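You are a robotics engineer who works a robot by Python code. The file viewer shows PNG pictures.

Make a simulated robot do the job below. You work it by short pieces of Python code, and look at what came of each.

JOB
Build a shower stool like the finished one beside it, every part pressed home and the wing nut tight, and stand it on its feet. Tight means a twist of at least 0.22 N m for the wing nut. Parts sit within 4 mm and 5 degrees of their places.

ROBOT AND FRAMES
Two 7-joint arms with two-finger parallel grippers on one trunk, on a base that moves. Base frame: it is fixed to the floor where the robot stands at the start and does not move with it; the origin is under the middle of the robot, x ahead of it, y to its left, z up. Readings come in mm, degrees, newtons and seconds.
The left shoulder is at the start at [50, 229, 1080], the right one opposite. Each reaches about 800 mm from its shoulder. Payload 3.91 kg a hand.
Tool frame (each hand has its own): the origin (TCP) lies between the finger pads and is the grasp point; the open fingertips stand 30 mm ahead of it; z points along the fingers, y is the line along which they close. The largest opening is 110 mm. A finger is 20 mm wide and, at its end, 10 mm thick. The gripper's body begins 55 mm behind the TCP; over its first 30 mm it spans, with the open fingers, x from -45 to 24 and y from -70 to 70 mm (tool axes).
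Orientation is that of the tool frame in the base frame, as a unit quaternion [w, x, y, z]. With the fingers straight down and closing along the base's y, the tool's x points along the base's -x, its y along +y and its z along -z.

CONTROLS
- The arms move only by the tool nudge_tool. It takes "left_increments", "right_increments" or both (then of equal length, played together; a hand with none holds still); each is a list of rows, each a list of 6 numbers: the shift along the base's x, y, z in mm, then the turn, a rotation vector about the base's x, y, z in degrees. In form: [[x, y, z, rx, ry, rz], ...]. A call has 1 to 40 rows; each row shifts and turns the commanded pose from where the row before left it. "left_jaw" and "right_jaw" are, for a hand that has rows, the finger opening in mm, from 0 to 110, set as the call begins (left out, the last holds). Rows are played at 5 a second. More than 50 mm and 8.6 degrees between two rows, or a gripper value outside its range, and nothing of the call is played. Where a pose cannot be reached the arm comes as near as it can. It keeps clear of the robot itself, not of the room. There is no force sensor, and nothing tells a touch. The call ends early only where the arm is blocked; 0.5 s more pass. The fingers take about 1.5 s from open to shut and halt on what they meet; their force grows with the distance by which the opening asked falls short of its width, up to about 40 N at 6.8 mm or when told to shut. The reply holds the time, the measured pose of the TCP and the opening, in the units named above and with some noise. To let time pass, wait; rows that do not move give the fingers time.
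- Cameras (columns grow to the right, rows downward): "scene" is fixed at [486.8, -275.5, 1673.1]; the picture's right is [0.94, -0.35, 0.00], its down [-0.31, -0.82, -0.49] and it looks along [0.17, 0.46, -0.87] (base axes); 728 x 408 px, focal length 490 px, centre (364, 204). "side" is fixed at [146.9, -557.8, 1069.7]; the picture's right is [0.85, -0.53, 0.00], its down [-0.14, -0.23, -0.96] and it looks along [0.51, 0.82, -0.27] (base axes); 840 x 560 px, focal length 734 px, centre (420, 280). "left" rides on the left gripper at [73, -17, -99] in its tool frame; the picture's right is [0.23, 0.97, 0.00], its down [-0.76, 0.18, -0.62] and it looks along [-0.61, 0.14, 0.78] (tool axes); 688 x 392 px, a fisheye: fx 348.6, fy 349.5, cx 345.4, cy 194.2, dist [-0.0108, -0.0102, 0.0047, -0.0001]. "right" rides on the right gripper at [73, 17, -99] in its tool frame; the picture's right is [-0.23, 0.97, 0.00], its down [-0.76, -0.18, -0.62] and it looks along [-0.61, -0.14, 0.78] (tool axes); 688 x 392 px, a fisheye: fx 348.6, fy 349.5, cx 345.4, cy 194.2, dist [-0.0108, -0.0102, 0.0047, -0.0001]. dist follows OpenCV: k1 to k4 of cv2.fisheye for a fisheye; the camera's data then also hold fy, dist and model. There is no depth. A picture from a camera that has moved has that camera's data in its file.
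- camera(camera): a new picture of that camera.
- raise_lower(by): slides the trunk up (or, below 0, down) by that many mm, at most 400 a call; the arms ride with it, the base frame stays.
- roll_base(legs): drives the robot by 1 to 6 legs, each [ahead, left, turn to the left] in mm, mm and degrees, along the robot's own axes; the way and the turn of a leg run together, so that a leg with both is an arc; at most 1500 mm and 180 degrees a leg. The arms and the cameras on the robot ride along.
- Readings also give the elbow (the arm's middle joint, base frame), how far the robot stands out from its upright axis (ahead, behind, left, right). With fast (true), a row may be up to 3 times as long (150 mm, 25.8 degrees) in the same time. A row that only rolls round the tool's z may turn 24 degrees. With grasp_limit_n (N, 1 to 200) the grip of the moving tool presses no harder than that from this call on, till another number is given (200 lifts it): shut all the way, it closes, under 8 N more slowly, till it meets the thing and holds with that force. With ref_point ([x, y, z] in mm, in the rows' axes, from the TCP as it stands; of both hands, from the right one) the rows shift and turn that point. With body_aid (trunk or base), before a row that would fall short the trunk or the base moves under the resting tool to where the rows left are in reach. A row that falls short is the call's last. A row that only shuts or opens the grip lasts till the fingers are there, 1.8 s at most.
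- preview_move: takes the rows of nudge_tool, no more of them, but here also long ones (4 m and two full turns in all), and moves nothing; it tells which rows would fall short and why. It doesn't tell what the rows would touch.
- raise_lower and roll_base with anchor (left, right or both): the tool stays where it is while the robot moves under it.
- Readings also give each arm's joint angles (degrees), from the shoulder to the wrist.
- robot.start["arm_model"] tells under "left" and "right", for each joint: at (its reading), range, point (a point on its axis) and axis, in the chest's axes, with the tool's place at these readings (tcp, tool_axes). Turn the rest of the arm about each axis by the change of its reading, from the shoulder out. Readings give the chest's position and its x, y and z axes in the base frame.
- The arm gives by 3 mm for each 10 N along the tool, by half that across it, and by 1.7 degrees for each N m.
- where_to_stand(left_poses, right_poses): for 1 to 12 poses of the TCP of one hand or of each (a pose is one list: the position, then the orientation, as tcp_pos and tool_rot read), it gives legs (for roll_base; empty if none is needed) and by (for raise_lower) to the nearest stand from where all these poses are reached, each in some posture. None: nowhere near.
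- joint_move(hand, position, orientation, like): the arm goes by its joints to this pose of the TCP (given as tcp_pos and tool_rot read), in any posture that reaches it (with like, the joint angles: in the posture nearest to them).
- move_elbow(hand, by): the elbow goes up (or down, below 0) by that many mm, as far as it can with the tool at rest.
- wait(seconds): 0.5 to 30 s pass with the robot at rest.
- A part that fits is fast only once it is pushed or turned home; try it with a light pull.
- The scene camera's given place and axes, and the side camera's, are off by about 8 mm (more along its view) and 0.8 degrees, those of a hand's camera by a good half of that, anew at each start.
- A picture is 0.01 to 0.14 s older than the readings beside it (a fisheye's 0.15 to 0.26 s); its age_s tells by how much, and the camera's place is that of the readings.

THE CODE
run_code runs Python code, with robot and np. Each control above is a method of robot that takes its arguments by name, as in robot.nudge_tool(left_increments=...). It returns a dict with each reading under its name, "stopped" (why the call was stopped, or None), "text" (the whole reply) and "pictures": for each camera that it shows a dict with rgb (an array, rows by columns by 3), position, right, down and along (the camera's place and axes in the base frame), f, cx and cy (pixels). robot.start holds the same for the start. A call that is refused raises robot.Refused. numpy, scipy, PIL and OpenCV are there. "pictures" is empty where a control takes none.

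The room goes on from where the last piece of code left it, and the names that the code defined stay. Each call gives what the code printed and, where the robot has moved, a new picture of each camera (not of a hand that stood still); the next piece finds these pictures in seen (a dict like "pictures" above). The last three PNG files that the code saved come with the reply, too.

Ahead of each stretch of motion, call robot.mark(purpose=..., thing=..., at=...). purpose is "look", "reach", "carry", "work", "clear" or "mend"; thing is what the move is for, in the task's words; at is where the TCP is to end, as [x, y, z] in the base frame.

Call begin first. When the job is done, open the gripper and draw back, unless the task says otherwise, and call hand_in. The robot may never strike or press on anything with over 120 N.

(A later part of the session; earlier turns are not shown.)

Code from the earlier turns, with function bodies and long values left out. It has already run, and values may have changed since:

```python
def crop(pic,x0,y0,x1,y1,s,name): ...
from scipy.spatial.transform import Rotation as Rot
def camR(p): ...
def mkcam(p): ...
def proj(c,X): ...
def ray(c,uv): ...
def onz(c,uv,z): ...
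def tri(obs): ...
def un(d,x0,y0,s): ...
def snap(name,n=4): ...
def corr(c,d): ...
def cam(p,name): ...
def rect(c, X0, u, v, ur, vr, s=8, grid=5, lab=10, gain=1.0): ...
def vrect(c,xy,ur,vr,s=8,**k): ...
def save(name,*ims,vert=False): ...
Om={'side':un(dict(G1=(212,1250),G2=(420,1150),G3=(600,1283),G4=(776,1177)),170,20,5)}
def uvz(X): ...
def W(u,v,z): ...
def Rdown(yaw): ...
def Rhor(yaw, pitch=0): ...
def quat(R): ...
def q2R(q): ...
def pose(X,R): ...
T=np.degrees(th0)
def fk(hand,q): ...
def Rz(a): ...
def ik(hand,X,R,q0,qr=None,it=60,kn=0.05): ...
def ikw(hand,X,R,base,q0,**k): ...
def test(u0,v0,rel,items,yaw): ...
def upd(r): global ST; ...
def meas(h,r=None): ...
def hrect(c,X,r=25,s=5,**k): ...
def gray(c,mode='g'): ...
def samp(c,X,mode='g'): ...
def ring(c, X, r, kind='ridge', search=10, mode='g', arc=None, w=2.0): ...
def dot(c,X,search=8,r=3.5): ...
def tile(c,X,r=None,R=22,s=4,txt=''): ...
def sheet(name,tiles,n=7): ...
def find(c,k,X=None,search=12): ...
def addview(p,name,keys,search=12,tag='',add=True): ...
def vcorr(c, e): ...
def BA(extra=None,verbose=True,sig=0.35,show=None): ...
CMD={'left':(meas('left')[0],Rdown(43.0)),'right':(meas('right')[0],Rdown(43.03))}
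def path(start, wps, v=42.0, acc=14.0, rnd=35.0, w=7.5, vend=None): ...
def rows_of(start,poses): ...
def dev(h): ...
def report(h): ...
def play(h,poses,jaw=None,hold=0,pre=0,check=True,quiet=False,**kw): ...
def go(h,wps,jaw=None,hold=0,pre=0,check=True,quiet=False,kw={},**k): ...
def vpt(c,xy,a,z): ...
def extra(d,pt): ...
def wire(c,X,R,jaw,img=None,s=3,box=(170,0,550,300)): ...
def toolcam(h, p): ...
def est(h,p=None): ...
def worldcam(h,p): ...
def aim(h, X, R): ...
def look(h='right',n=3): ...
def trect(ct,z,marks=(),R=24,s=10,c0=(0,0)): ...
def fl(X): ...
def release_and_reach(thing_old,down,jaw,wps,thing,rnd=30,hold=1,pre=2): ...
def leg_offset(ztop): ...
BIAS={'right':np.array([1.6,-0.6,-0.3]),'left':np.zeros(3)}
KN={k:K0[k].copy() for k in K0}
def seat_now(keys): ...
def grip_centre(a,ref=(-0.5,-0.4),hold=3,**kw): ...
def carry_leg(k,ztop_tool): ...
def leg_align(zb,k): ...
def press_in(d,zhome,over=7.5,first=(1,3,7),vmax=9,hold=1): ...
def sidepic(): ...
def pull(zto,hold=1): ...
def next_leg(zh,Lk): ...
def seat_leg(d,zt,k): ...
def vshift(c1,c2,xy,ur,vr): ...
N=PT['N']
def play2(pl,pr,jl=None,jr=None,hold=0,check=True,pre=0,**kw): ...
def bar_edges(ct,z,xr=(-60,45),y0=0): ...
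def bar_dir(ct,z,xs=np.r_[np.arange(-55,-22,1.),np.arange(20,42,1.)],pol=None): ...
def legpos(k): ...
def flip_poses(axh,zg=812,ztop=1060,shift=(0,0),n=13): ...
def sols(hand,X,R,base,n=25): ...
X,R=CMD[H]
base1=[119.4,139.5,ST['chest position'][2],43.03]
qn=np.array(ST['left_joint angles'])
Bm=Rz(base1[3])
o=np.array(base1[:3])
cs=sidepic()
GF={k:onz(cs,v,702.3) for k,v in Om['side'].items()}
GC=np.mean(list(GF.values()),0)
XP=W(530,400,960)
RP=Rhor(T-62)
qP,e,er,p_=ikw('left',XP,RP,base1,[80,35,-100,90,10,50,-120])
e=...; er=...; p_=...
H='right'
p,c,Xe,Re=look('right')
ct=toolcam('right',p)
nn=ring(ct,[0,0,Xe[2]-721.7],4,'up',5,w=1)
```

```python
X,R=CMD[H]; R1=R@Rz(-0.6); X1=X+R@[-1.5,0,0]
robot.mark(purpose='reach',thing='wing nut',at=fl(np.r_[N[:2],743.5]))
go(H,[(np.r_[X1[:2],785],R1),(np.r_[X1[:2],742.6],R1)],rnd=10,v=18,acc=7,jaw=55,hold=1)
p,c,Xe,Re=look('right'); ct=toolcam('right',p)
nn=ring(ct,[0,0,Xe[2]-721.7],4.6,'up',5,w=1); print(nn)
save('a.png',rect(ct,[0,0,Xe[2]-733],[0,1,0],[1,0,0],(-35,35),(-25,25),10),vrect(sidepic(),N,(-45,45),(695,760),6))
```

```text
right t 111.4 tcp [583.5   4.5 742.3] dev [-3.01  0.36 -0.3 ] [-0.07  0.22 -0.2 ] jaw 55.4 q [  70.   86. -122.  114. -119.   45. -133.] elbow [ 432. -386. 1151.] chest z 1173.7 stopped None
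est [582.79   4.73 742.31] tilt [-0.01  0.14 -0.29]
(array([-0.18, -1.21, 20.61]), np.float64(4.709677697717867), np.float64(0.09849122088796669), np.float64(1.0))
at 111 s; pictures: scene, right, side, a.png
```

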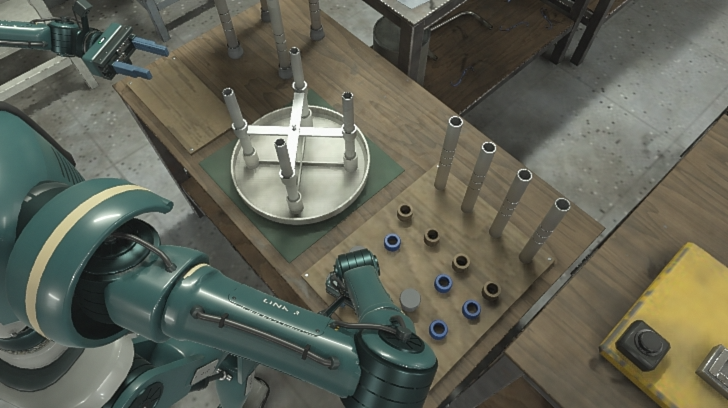

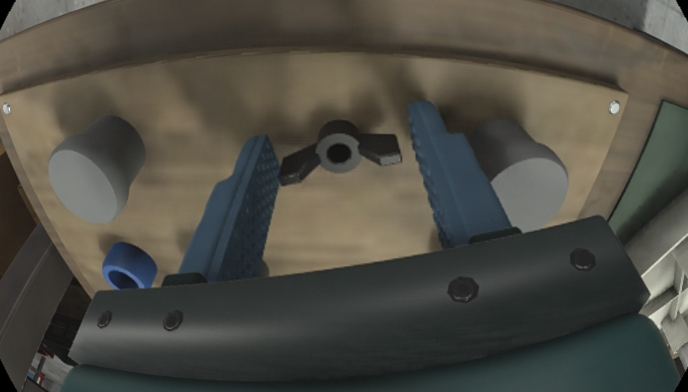

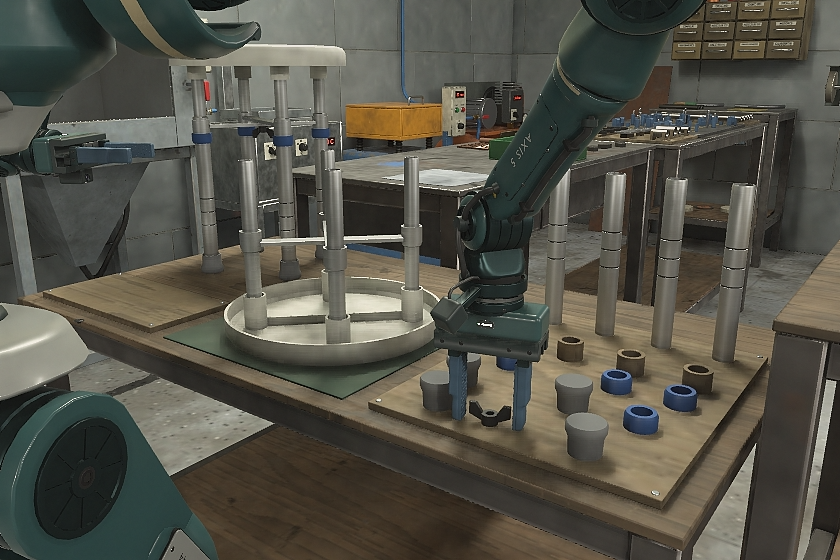

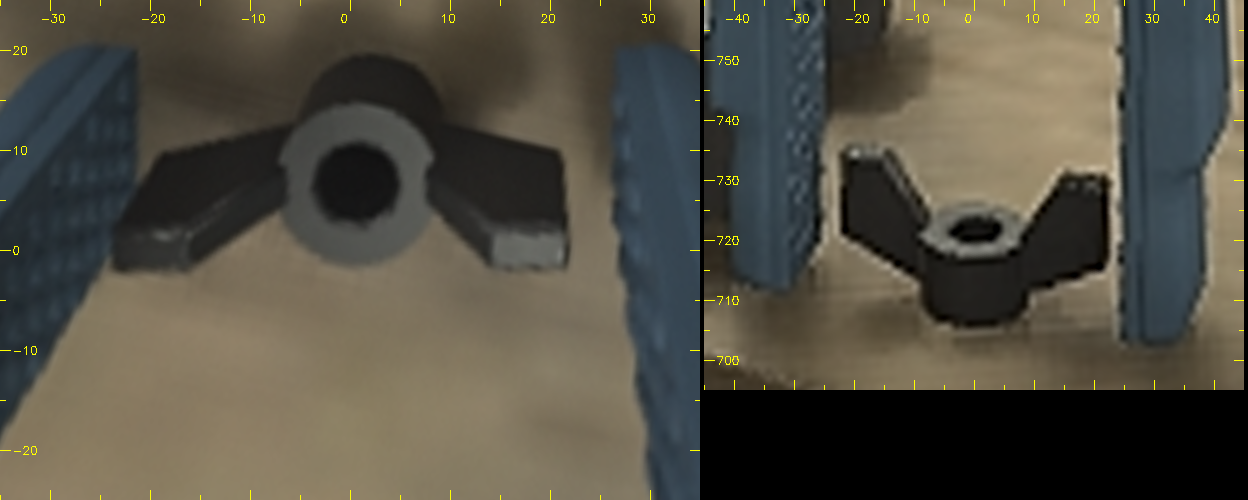

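```python
X,R=CMD[H]
play(H,[(X+R@[0,-0.7,-1.0],R)],jaw=0,hold=3)
p,c,Xe,Re=look('right'); ct=toolcam('right',p); zn=Xe[2]-710.3
nn=ring(ct,[0,0,zn-11.4],4.65,'up',4,w=1); print(nn,zn)
assert 42<ST['right_gripper_width']<47 and np.abs(nn[0][:2]).max()<2
STUD=np.array([583.0,384.8,859.5])
for yw in (50,60,70): print(yw,np.round(ikw('right',np.r_[STUD[:2],895],Rdown(T+yw),base1,[85,30,-95,80,-85,85,-140])[0]))
RS=Rdown(T+55); X,R=CMD[H]; tg=STUD+BIAS[H]
robot.mark(purpose='carry',thing='wing nut',at=fl(np.r_[STUD[:2],890]))
go(H,[(X+[0,0,120],R),(W(570,-110,1005),Rdown(T+25)),(np.r_[tg[:2],1005],RS),(np.r_[tg[:2],859.5+zn+20],RS)],rnd=[80,60,40],hold=2)
p,c,Xe,Re=look('right'); ct=toolcam('right',p)
print(ring(ct,[0,0,zn-11.4],4.65,'up',4,w=1))
pL=snap('left',4); cl=worldcam('left',pL)[0]
save('a.png',rect(ct,[0,0,Xe[2]-859.5],[0,1,0],[1,0,0],(-25,25),(-30,25),12),vrect(cl,STUD,(-35,35),(835,915),8))
```

```text
right t 112.3 tcp [583.2   3.3 743.7] dev [-3.73 -0.28  0.1 ] [-0.07  0.22 -0.2 ] jaw 44.5 q [  70.   87. -122.  114. -119.   45. -133.] elbow [ 433. -390. 1150.] chest z 1173.7 stopped None
est [583.6    3.38 743.88] tilt [-0.04  0.18 -0.24]
(array([-0.92, -0.61, 22.18]), np.float64(4.756654204867926), np.float64(0.10736667408519729), np.float64(1.0)) 33.582420386093645
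50 [  84.   31.  -98.   86.  -95.   79. -153.]
60 [  86.   30. -101.   86.  -93.   77. -163.]
70 [  88.   30. -103.   86.  -91.   75. -172.]
right t 116.4 tcp [583.7 384.4 910.7] dev [-0.9   0.2  -2.38] [0.25 0.05 0.05] jaw 44.5 q [  85.   32.  -96.   87.  -94.   81. -157.] elbow [ 599. -147. 1148.] chest z 1175.2 stopped None
est [583.15 384.41 911.26] tilt [ 0.35 -0.02  0.04]
(array([-1.12, -0.55, 22.18]), np.float64(4.987763842976589), np.float64(0.0863138126752725), np.float64(0.8333333333333334))
at 116 s; pictures: scene, right, side, a.png
```

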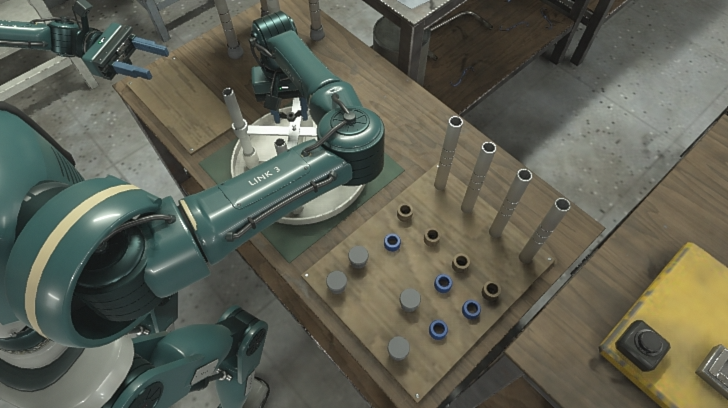

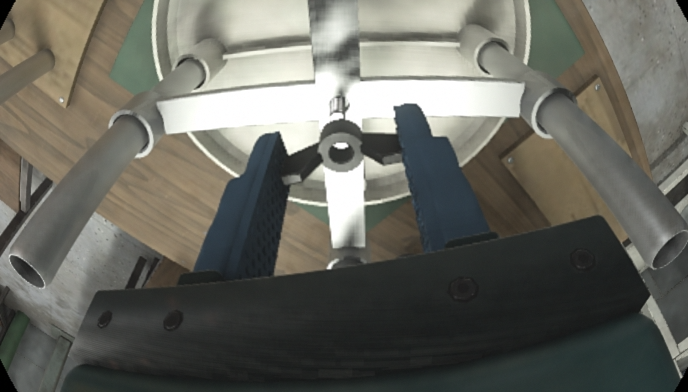

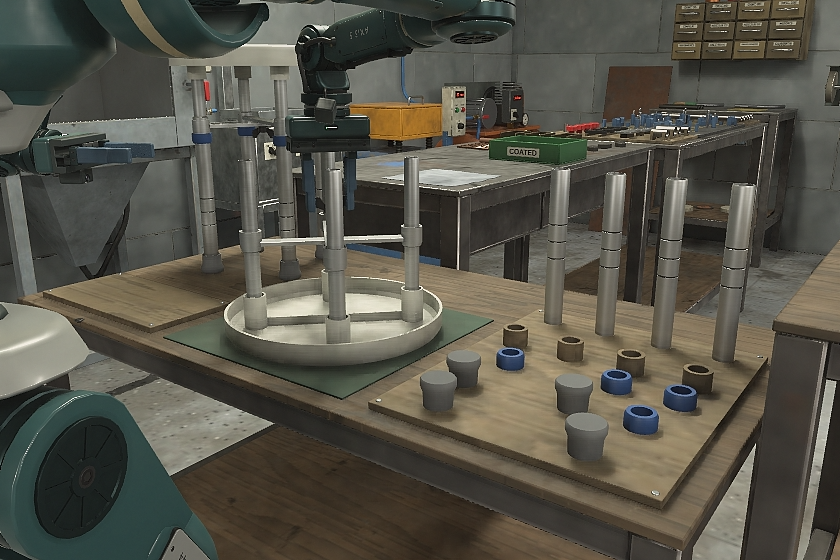

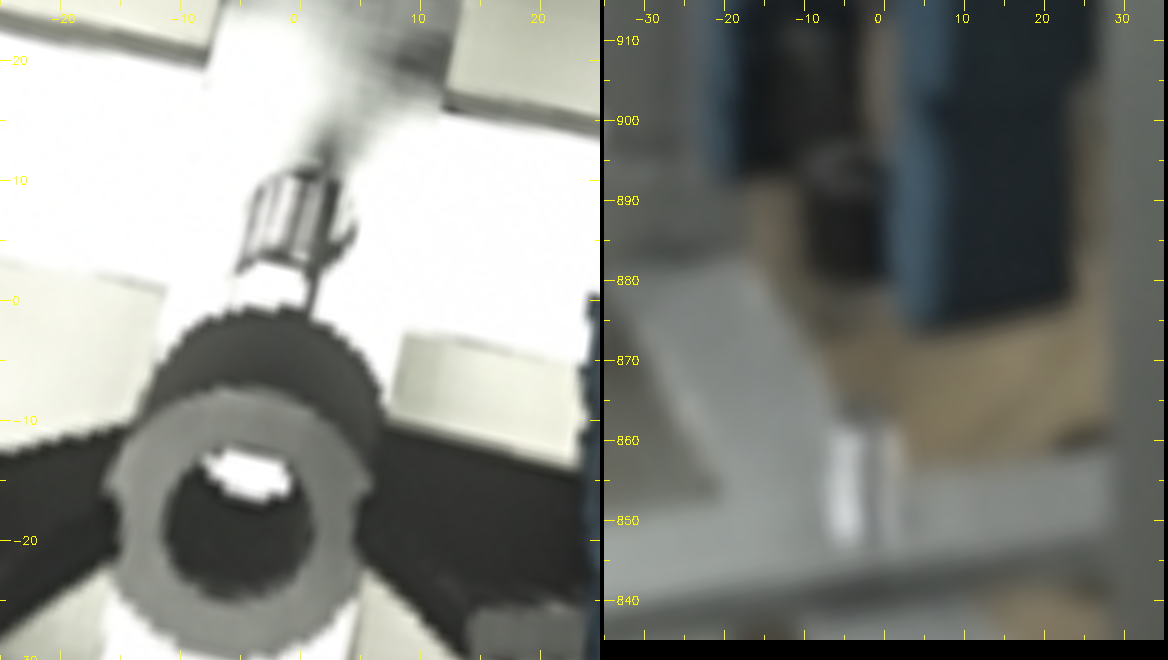

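```python
X,R=CMD[H]; X1=X+R@[0.3,-1.9,0]; R1=Rot.from_rotvec(np.radians([-0.25,0,0])).as_matrix()@R
play(H,[(np.r_[X1[:2],z],R1) for z in (910,904,899,895,892,890)],hold=2)
def nutview():
    p,c,Xe,Re=look('right'); ct=toolcam('right',p)
    print('hole',ring(ct,[-1,-.5,zn-11.4],4.65,'up',2,w=1)[:2])
    cl=worldcam('left',snap('left',4))[0]
    save('a.png',rect(ct,[0,0,zn-11.4],[0,1,0],[1,0,0],(-25,25),(-20,30),12),vrect(cl,STUD,(-35,35),(830,905),8))
    return Xe,Re
Xe,Re=nutview()
```

```text
right t 118.1 tcp [582.7 383.9 888.6] dev [-3.68  0.42 -1.4 ] [-0.05  0.2  -0.11] jaw 44.5 q [  83.   31.  -97.   86.  -95.   79. -158.] elbow [ 598. -144. 1139.] chest z 1175.2 stopped None
est [582.97 383.8  889.46] tilt [-0.    0.13 -0.12]
hole (array([-1.12, -0.56, 22.18]), np.float64(4.960412517231567))
at 118 s; pictures: scene, right, side, a.png
```

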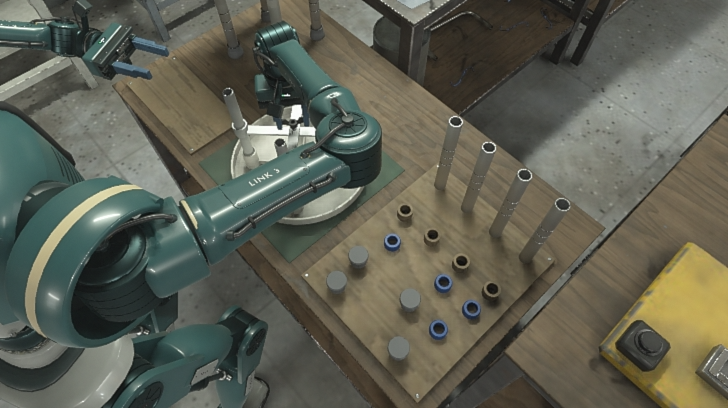

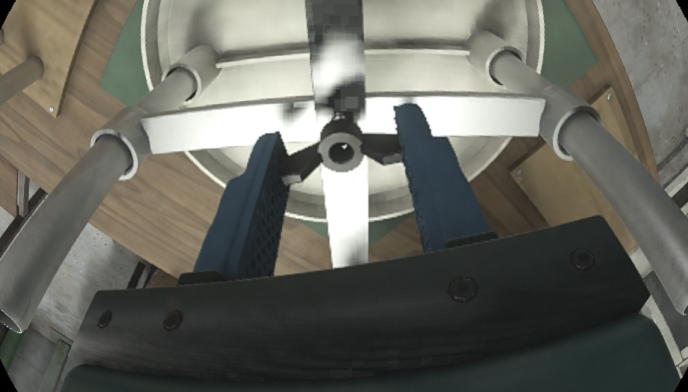

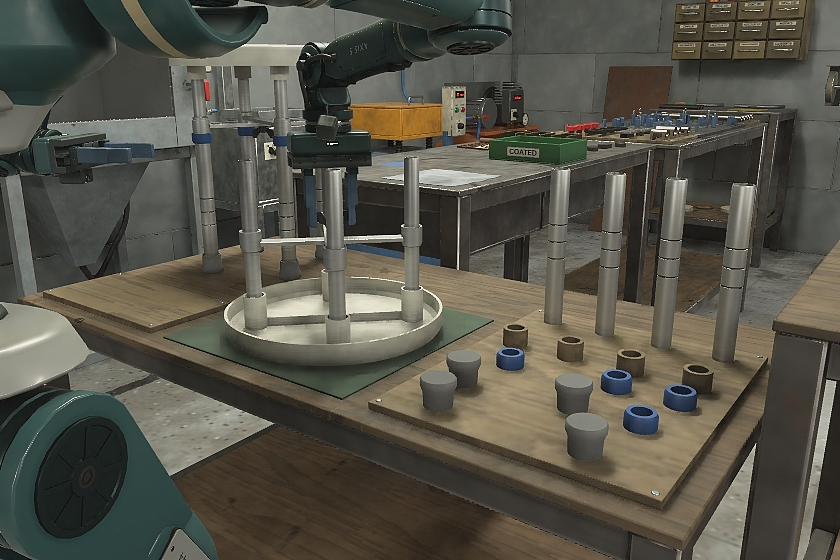

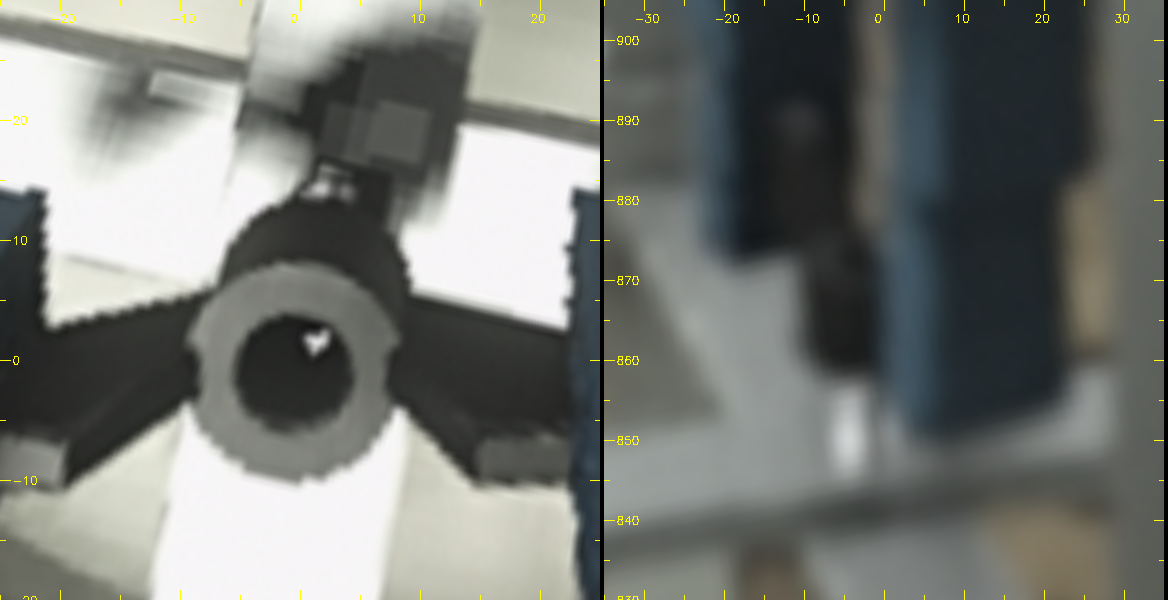

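```python
X,R=CMD[H]
play(H,[(np.r_[X[:2],z],R) for z in (888,886,885)],hold=2)
Xe,Re=nutview()
```

```text
right t 119.2 tcp [582.3 383.6 882.9] dev [-4.08  0.12 -2.1 ] [0.04 0.27 0.05] jaw 44.5 q [  82.   31.  -97.   85.  -96.   79. -158.] elbow [ 599. -143. 1136.] chest z 1175.2 stopped None
est [582.24 384.   883.94] tilt [0.13 0.14 0.  ]
hole (array([-0.91, -0.52, 22.18]), np.float64(5.108889982643391))
at 119 s; pictures: scene, right, side, a.png
```

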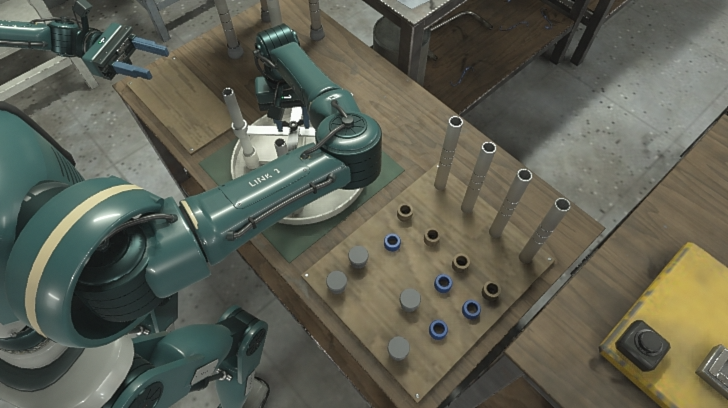

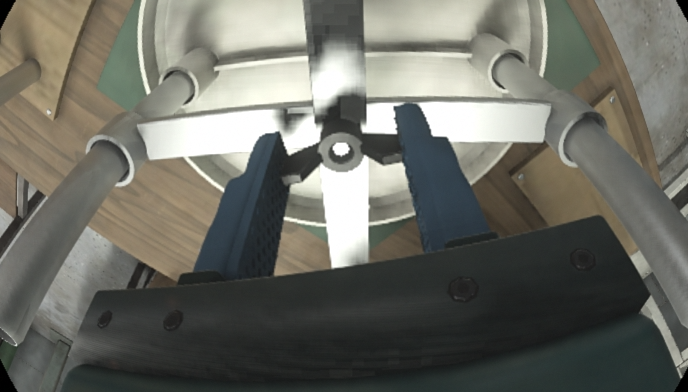

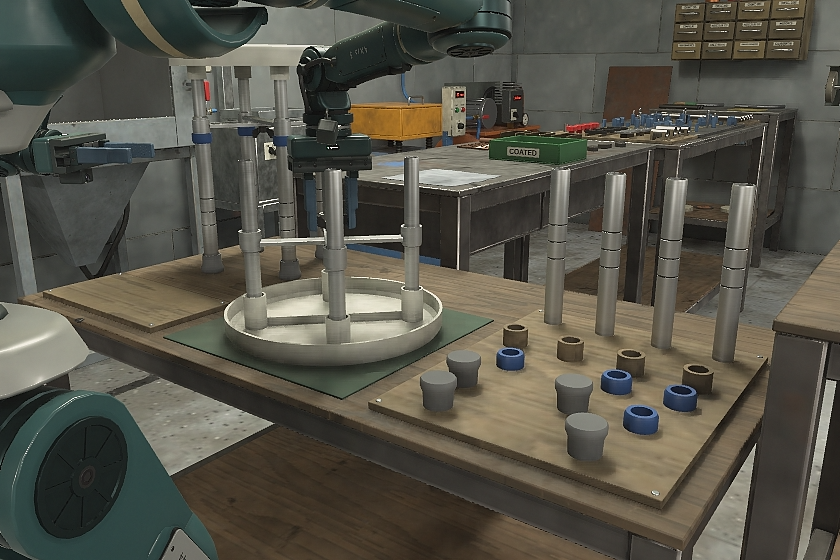

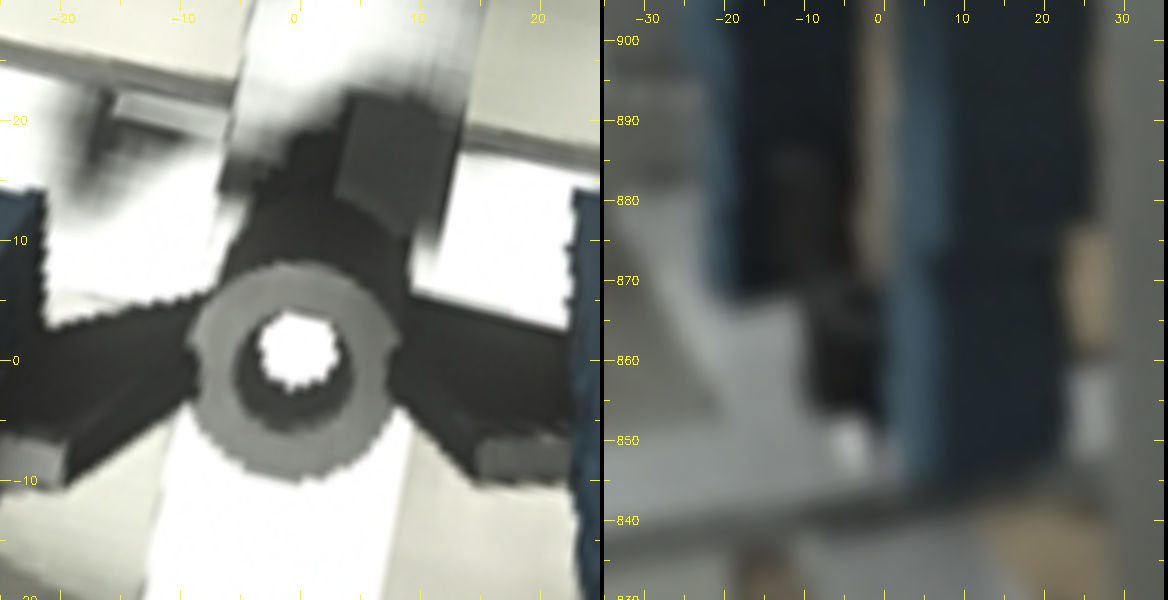

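```python
X,R=CMD[H]
play(H,[(np.r_[X[:2],z],R) for z in (883,881,879.5)],hold=2)
Xe,Re=nutview()
```

```text
right t 120.3 tcp [583.9 383.4 883.4] dev [-2.48 -0.08  3.9 ] [0.13 0.34 0.05] jaw 44.5 q [  82.   31.  -97.   85.  -96.   78. -158.] elbow [ 597. -141. 1133.] chest z 1174.6 stopped None
est [583.29 383.84 883.03] tilt [0.17 0.24 0.03]
hole (array([-0.87, -0.5 , 22.18]), np.float64(5.118682096536818))
at 120 s; pictures: scene, side, a.png
```

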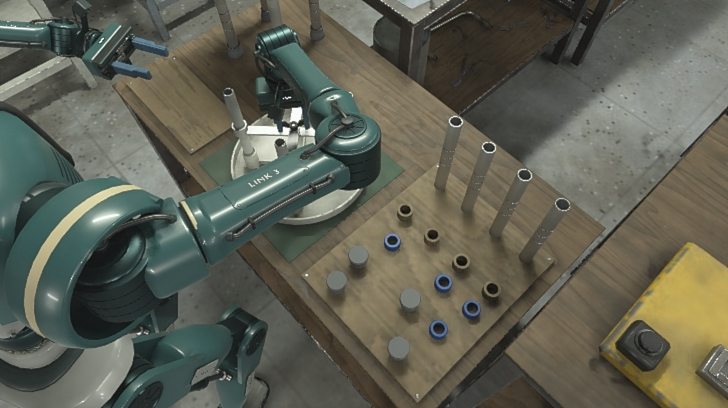

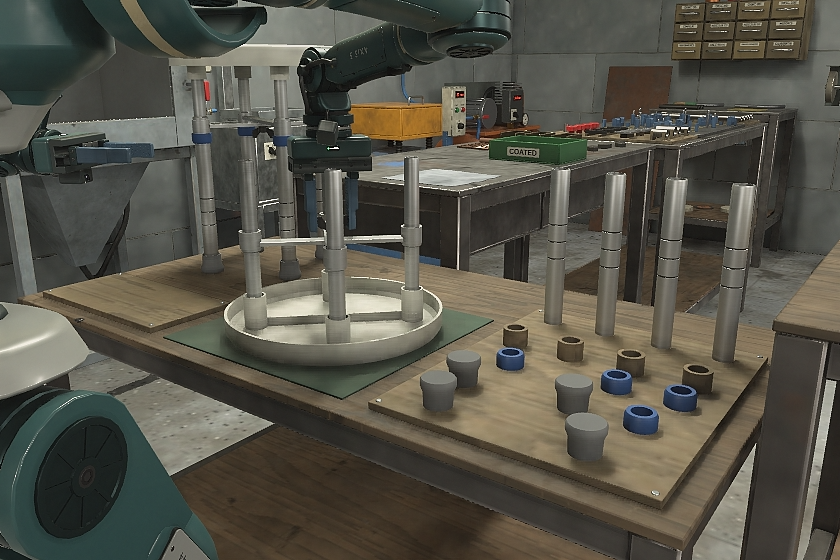

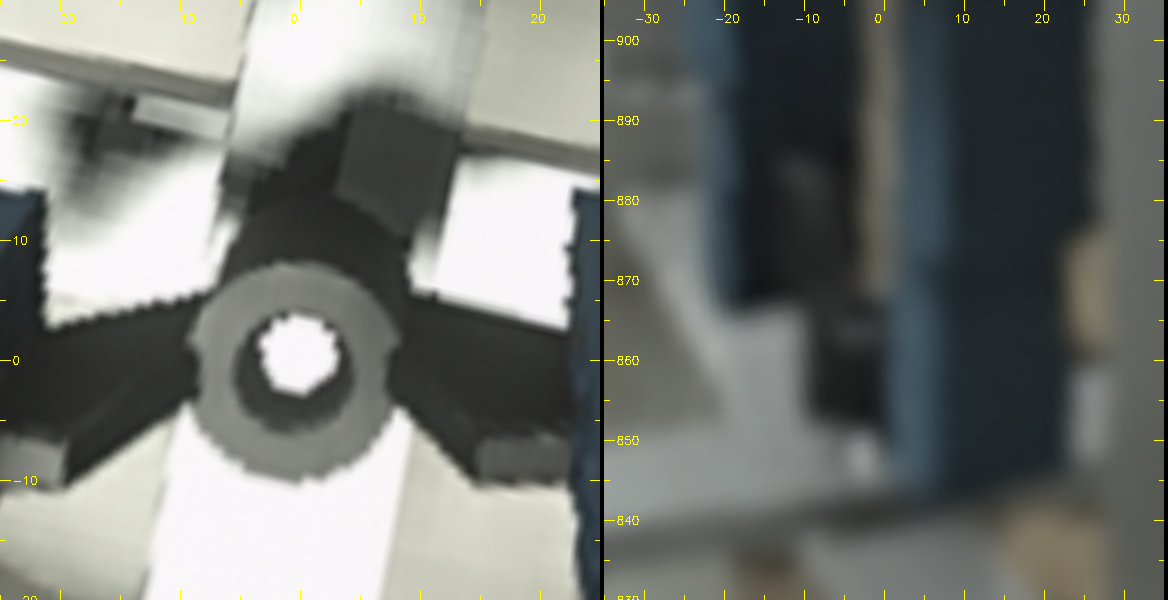

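```python
def roll(deg,step=20,dz=0,hold=1,jaw=None,pre=0,first=None,**kw):
    X,R=CMD[H]; ps=[]
    if dz: X=X+[0,0,dz]; ps.append((X,R))
    n=int(np.ceil(abs(deg)/step))
    w=np.ones(n+1); w[0]=w[-1]=.5; w=w if n>2 else np.ones(n)
    for a in np.cumsum(w)/w.sum()*deg: ps.append((X,R@Rz(a)))
    return play(H,ps,hold=hold,jaw=jaw,pre=pre,**kw)
def stud_h():
    p=snap('right',3); ct=toolcam('right',p); Xe,Re=est('right',p)
    return p,ct,Xe,Re
robot.mark(purpose='work',thing='wing nut',at=fl(np.r_[STUD[:2],878]))
c1=sidepic()
roll(120,dz=2.0)
Xe,Re=nutview(); c2=sidepic()
print([vshift(c1,c2,KN[k],(-22,25),(745,770)) for k in ('KA','KC','KD')])
```

```text
right t 122.4 tcp [583.9 384.  882.6] dev [-2.48  0.52  1.1 ] [0.19 0.15 0.06] jaw 44.5 q [ 80.  31. -93.  85. -98.  81. -38.] elbow [ 597. -143. 1125.] chest z 1173.9 stopped None
est [583.59 384.19 882.61] tilt [0.14 0.13 0.03]
hole (array([-1.4 , -0.62, 22.18]), np.float64(4.795487841213627))
[array([-0.03,  0.02], dtype=float32), array([ 0.01, -0.02], dtype=float32), array([-0.02, -0.02], dtype=float32)]
at 122 s; pictures: scene, right, side, a.png
```

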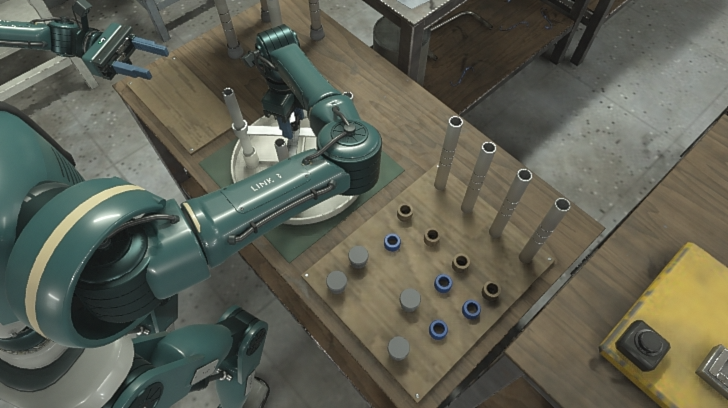

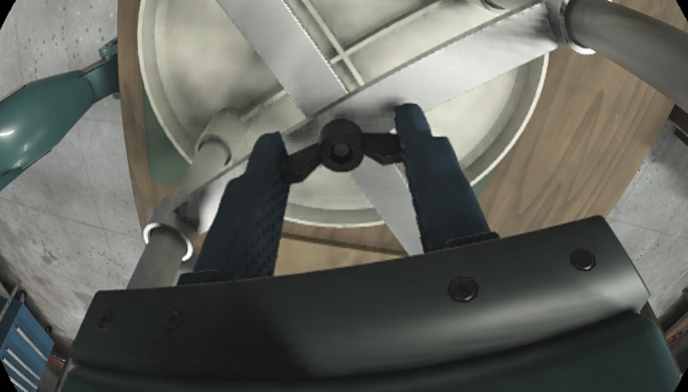

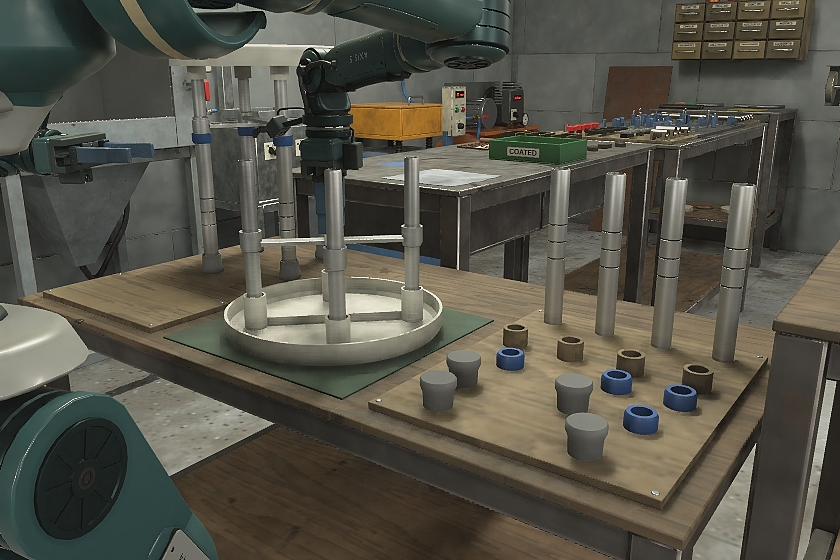

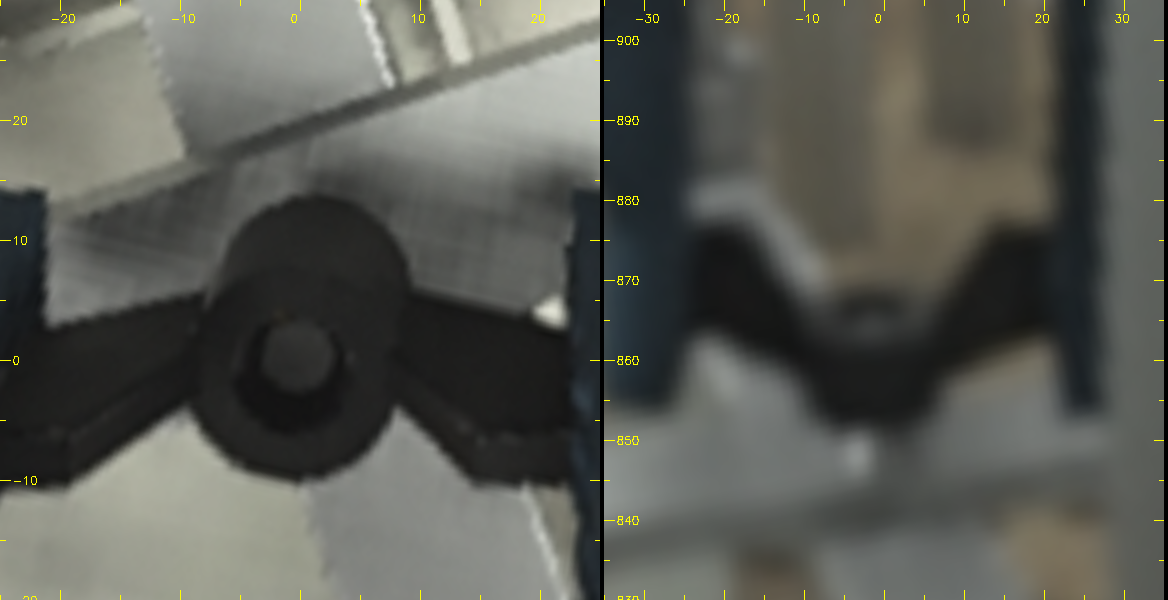

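```python
roll(202,step=23,dz=-0.7)
Xe,Re=nutview(); c2=sidepic()
print([vshift(c1,c2,KN[k],(-22,25),(745,770)) for k in ('KA','KC','KD')])
print(ST['text'])
```

```text
right t 124.9 tcp [583.5 382.1 883.2] dev [-2.88 -1.38  2.4 ] [ 0.25 -0.   -0.28] jaw 44.5 q [  73.   31.  -83.   85. -104.   87.  163.] elbow [ 590. -146. 1095.] chest z 1173.9 stopped None
est [583.72 382.59 883.11] tilt [ 0.26  0.04 -0.29]
hole (array([-0.85, -0.64, 22.18]), np.float64(4.972704169214618))
[array([-0.08,  0.02], dtype=float32), array([-0.02,  0.02], dtype=float32), array([-0.02,  0.02], dtype=float32)]
time_s: 124.9
left_tcp_pos: [343.5, 567.5, 960.4]
left_tool_rot: [0.241, 0.664, -0.244, 0.665]
left_gripper_width: 55.6
left_joint angles: [69.3, 59.6, -101.7, 91.2, 11.7, 53.5, -127.3]
left_elbow: [-57.7, 638.8, 1108.1]
right_tcp_pos: [583.5, 382.1, 883.2]
right_tool_rot: [0.0, 0.841, -0.54, 0.0]
right_gripper_width: 44.5
right_joint angles: [72.8, 30.8, -83.4, 85.4, -104.4, 86.7, 162.6]
right_elbow: [601.9, 84.4, 1094.7]
right joints allow a turn about the tool's z of: [10.0, -330.0]
trunk travel left (down, up): [-395.0, 108.0]
robot x, y, heading: [118.3, 142.4, 43.1]
stands out: [566.0, 295.0, 551.0, 436.0]
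chest position: [119.3, 139.9, 1173.9]
chest axes: [[0.731, 0.6824, 0.0004], [-0.6824, 0.731, 0.0001], [-0.0002, -0.0003, 1.0]]
at 125 s; pictures: scene, right, left, side, a.png
```

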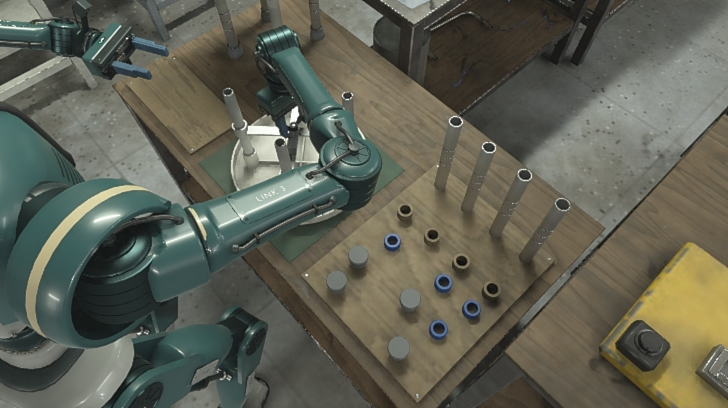

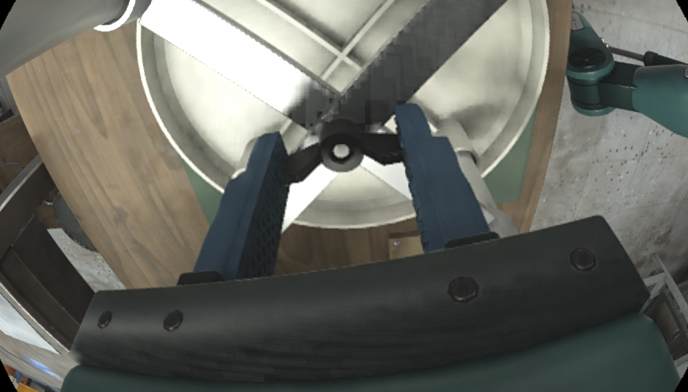

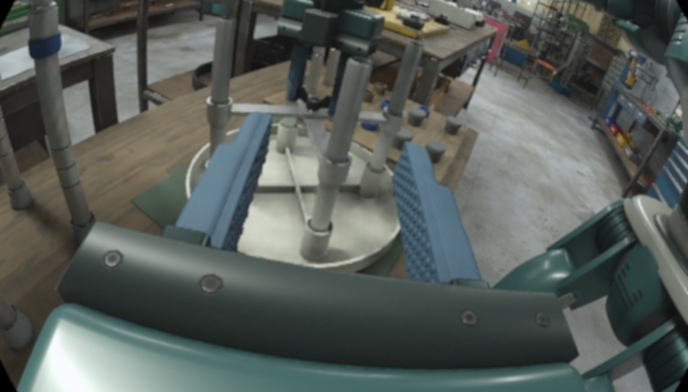

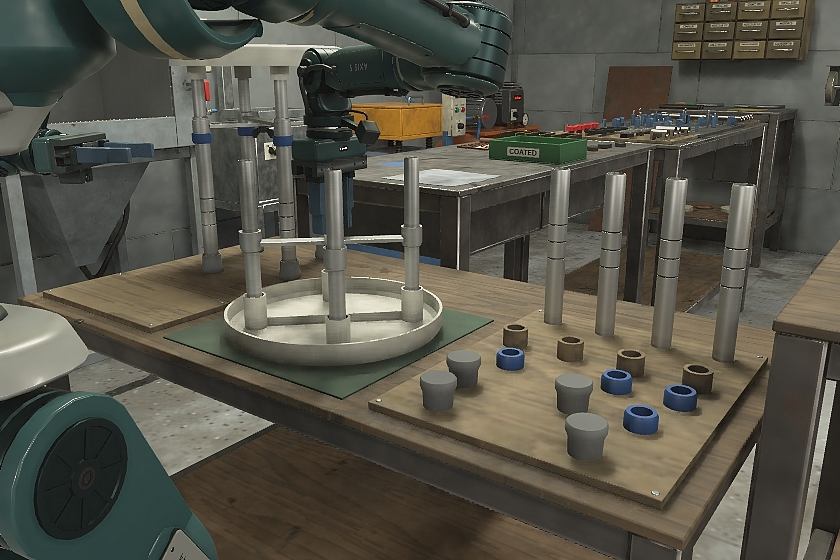

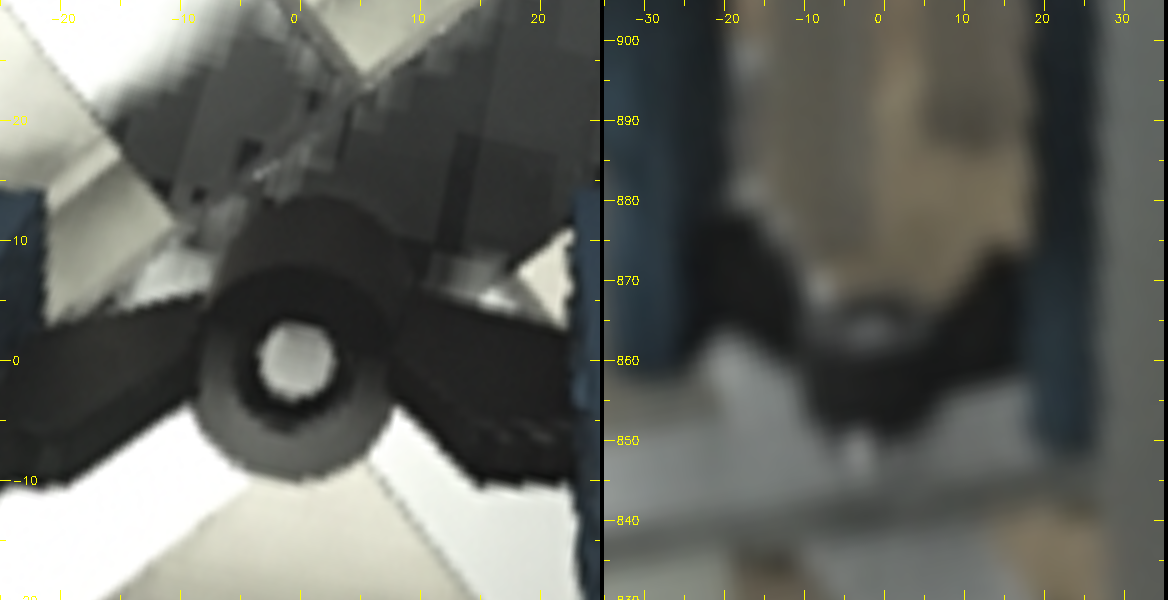

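```python
def studx():
    p=snap('right',4); ct=toolcam('right',p); Xe,Re=est('right',p)
    h=ring(ct,[-1,-.5,zn-11.4],4.8,'up',1.5,w=1,arc=(90,270)); s=ring(ct,[-0.5,-.5,zn-11.4],3.2,'down',2,w=.8)
    cl=worldcam('left',snap('left',5))[0]
    print('z %.1f hole'%Xe[2],h[0][:2],'stud',s[0][:2],'%.2f'%s[1],'yaw dev %.2f %.2f'%(np.degrees(Rot.from_matrix(Re@CMD[H][1].T).as_rotvec())[2],dev(H)[1][2]))
    return rect(ct,[0,0,zn-11.4],[0,1,0],[1,0,0],(-16,16),(-14,20),12,gain=1.5),vrect(cl,STUD,(-25,25),(835,885),8)
IM=[studx()]
def regrip(dz=0,back=180):
    roll(-back,step=23.5,dz=dz,jaw=55,pre=1,hold=0,quiet=True)
    play(H,[],jaw=0,hold=2,quiet=True); print('grip',ST['right_gripper_width'],meas(H)[0])
X,R=CMD[H]; play(H,[(X+[0,0,2.8],R)],jaw=55,quiet=True)
roll(-180,step=23.5,hold=0,quiet=True)
play(H,[],jaw=0,hold=2); IM.append(studx())
roll(180,step=23,dz=-1.0); IM.append(studx())
save('a.png',np.hstack([i[0] for i in IM]),np.hstack([i[1] for i in IM]),vert=True)
```

```text
z 883.1 hole [-0.91 -0.79] stud [-0.06 -0.27] 3.06 yaw dev -0.29 -0.28
right t 128.9 tcp [583.6 382.6 884.2] dev [-2.78 -0.88  0.6 ] [-0.26  0.05  0.04] jaw 44.4 q [ 79.  31. -93.  85. -99.  82. -17.] elbow [ 597. -142. 1122.] chest z 1174.4 stopped None
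z 883.8 hole [-2.94 -2.06] stud [ 2.07 -0.09] 3.00 yaw dev 0.08 0.04
right t 131.3 tcp [583.7 383.7 881.9] dev [-2.68  0.22 -0.7 ] [0.41 0.03 0.04] jaw 44.4 q [  72.   31.  -83.   85. -105.   87.  162.] elbow [ 590. -149. 1093.] chest z 1174.0 stopped None
z 882.7 hole [ 1.32 -0.54] stud [ 1.7  -0.25] 2.96 yaw dev -0.01 0.04
at 131 s; pictures: scene, left, side, a.png
```

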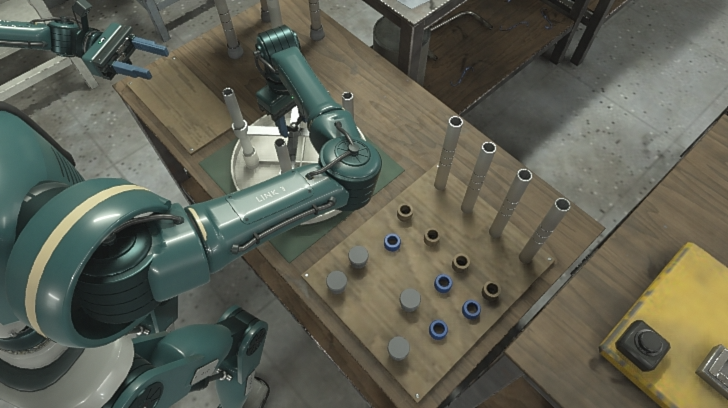

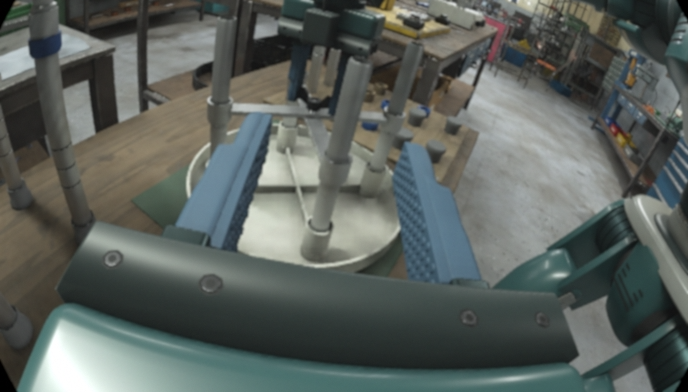

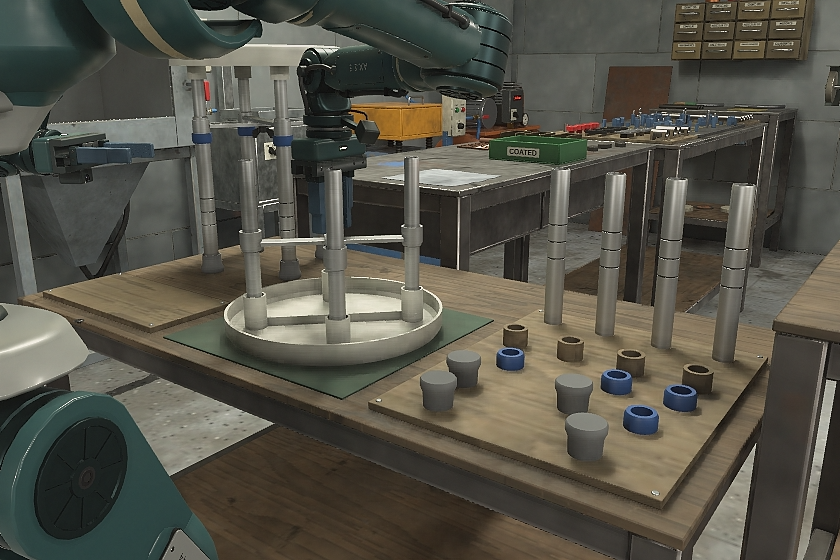

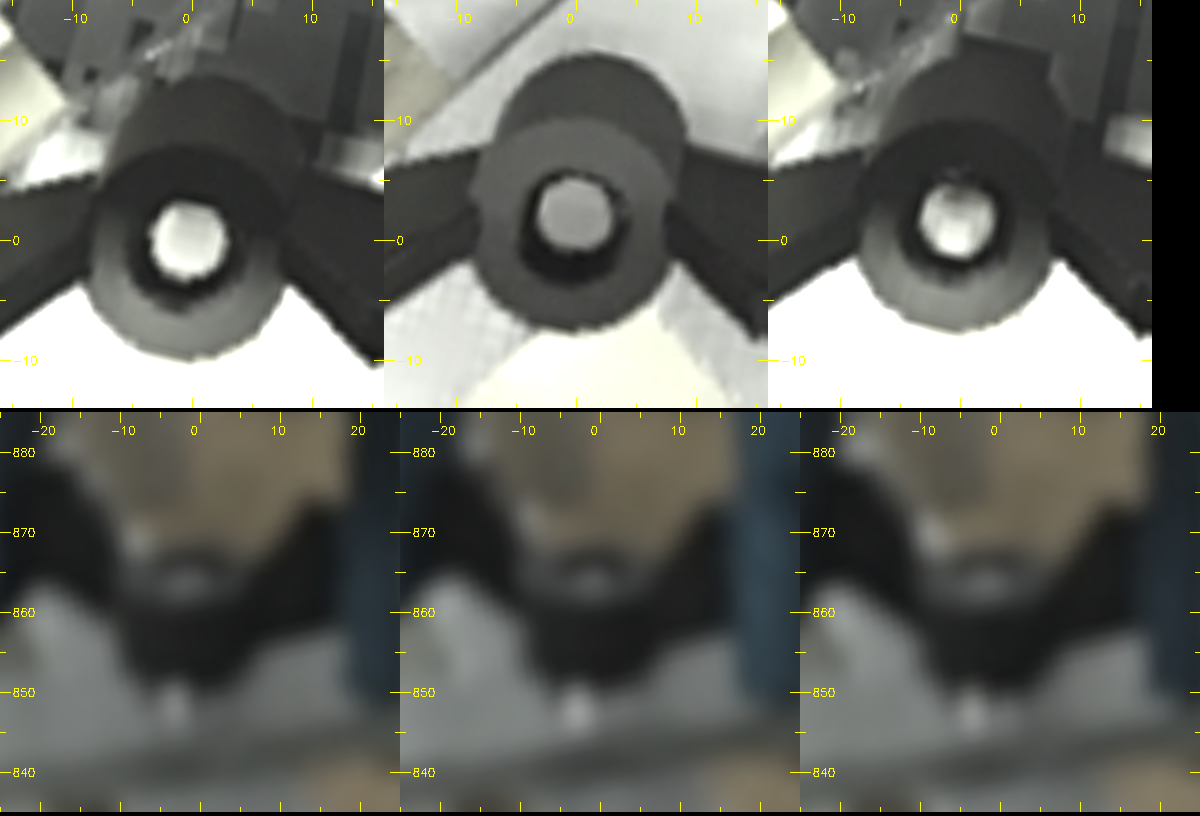

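```python
def studx():
    p=snap('right',4); ct=toolcam('right',p); Xe,Re=est('right',p)
    h=ring(ct,[0.5,-.4,zn-11.4],8.6,'up',3,w=.8,arc=(130,232)); s=ring(ct,[h[0][0],-.3,zn-11.4],3.1,'down',2,w=.8)
    cl=worldcam('left',snap('left',5))[0]; yd=(np.degrees(Rot.from_matrix(Re@CMD[H][1].T).as_rotvec())[2]+dev(H)[1][2])/2
    c2=sidepic(); sh=[vshift(c1,c2,KN[k],(-22,25),(745,770)) for k in ('KD',)]
    print('z %.1f hub'%Xe[2],h[0][:2],'%.2f'%h[1],'stud',s[0][:2],'%.2f'%s[1],'edge-stud %.2f'%(s[0][0]-h[0][0]+h[1]),'yaw dev %.2f'%yd,'seat',sh)
    return rect(ct,[0,0,zn-11.4],[0,1,0],[1,0,0],(-12,12),(-12,18),12,gain=1.5),vrect(cl,STUD,(-18,18),(835,880),8),yd,abs(sh[0][0])
def back_and_grip(deg=180):
    play(H,[],jaw=55,hold=1,quiet=True)
    roll(-deg,step=23.5,hold=0,quiet=True)
    play(H,[],jaw=0,hold=2,quiet=True); assert 43<ST['right_gripper_width']<46.5,ST['right_gripper_width']
def back_and_grip(deg=180):
    roll(-deg,step=23.5,jaw=55,pre=2,hold=0,quiet=True)
    play(H,[],jaw=0,hold=2,quiet=True); assert 43<ST['right_gripper_width']<46.5,ST['right_gripper_width']
IM=[studx()]
for i in range(3):
    back_and_grip(); roll(180,step=23,dz=-0.75); IM.append(studx())
    if IM[-1][2]>.4 or IM[-1][3]>1: break
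save('a.png',np.hstack([i[0] for i in IM]),np.hstack([i[1] for i in IM]),vert=True)
```

```text
z 882.7 hub [ 0.7  -0.38] 8.61 stud [ 1.7  -0.25] 2.96 edge-stud 9.61 yaw dev 0.01 seat [array([-0.04, -0.01], dtype=float32)]
right t 137.6 tcp [584.5 384.  881.6] dev [-1.88  0.52 -0.25] [ 0.25 -0.   -0.12] jaw 44.8 q [  72.   31.  -83.   85. -105.   86.  162.] elbow [ 588. -144. 1095.] chest z 1175.9 stopped None
z 881.9 hub [-0.13 -0.35] 8.61 stud [ 0.45 -0.34] 2.99 edge-stud 9.19 yaw dev -0.07 seat [array([-0.01,  0.01], dtype=float32)]
right t 144.2 tcp [583.7 383.5 881.2] dev [-2.68  0.02  0.1 ] [-0.    0.03 -0.28] jaw 44.8 q [  72.   30.  -83.   85. -105.   87.  162.] elbow [ 591. -145. 1093.] chest z 1174.9 stopped None
z 881.4 hub [ 0.43 -0.39] 8.61 stud [ 0.66 -0.59] 3.01 edge-stud 8.84 yaw dev -0.26 seat [array([-0.05, -0.01], dtype=float32)]
right t 150.5 tcp [584.8 384.2 878.6] dev [-1.58  0.72 -1.75] [0.31 0.1  0.04] jaw 44.9 q [  73.   31.  -84.   85. -104.   86.  162.] elbow [ 588. -143. 1092.] chest z 1174.5 stopped None
z 878.5 hub [-0.77 -0.55] 8.61 stud [-0.79 -0.78] 3.01 edge-stud 8.60 yaw dev -0.02 seat [array([-0.06, -0.04], dtype=float32)]
at 150 s; pictures: scene, right, left, side, a.png
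```

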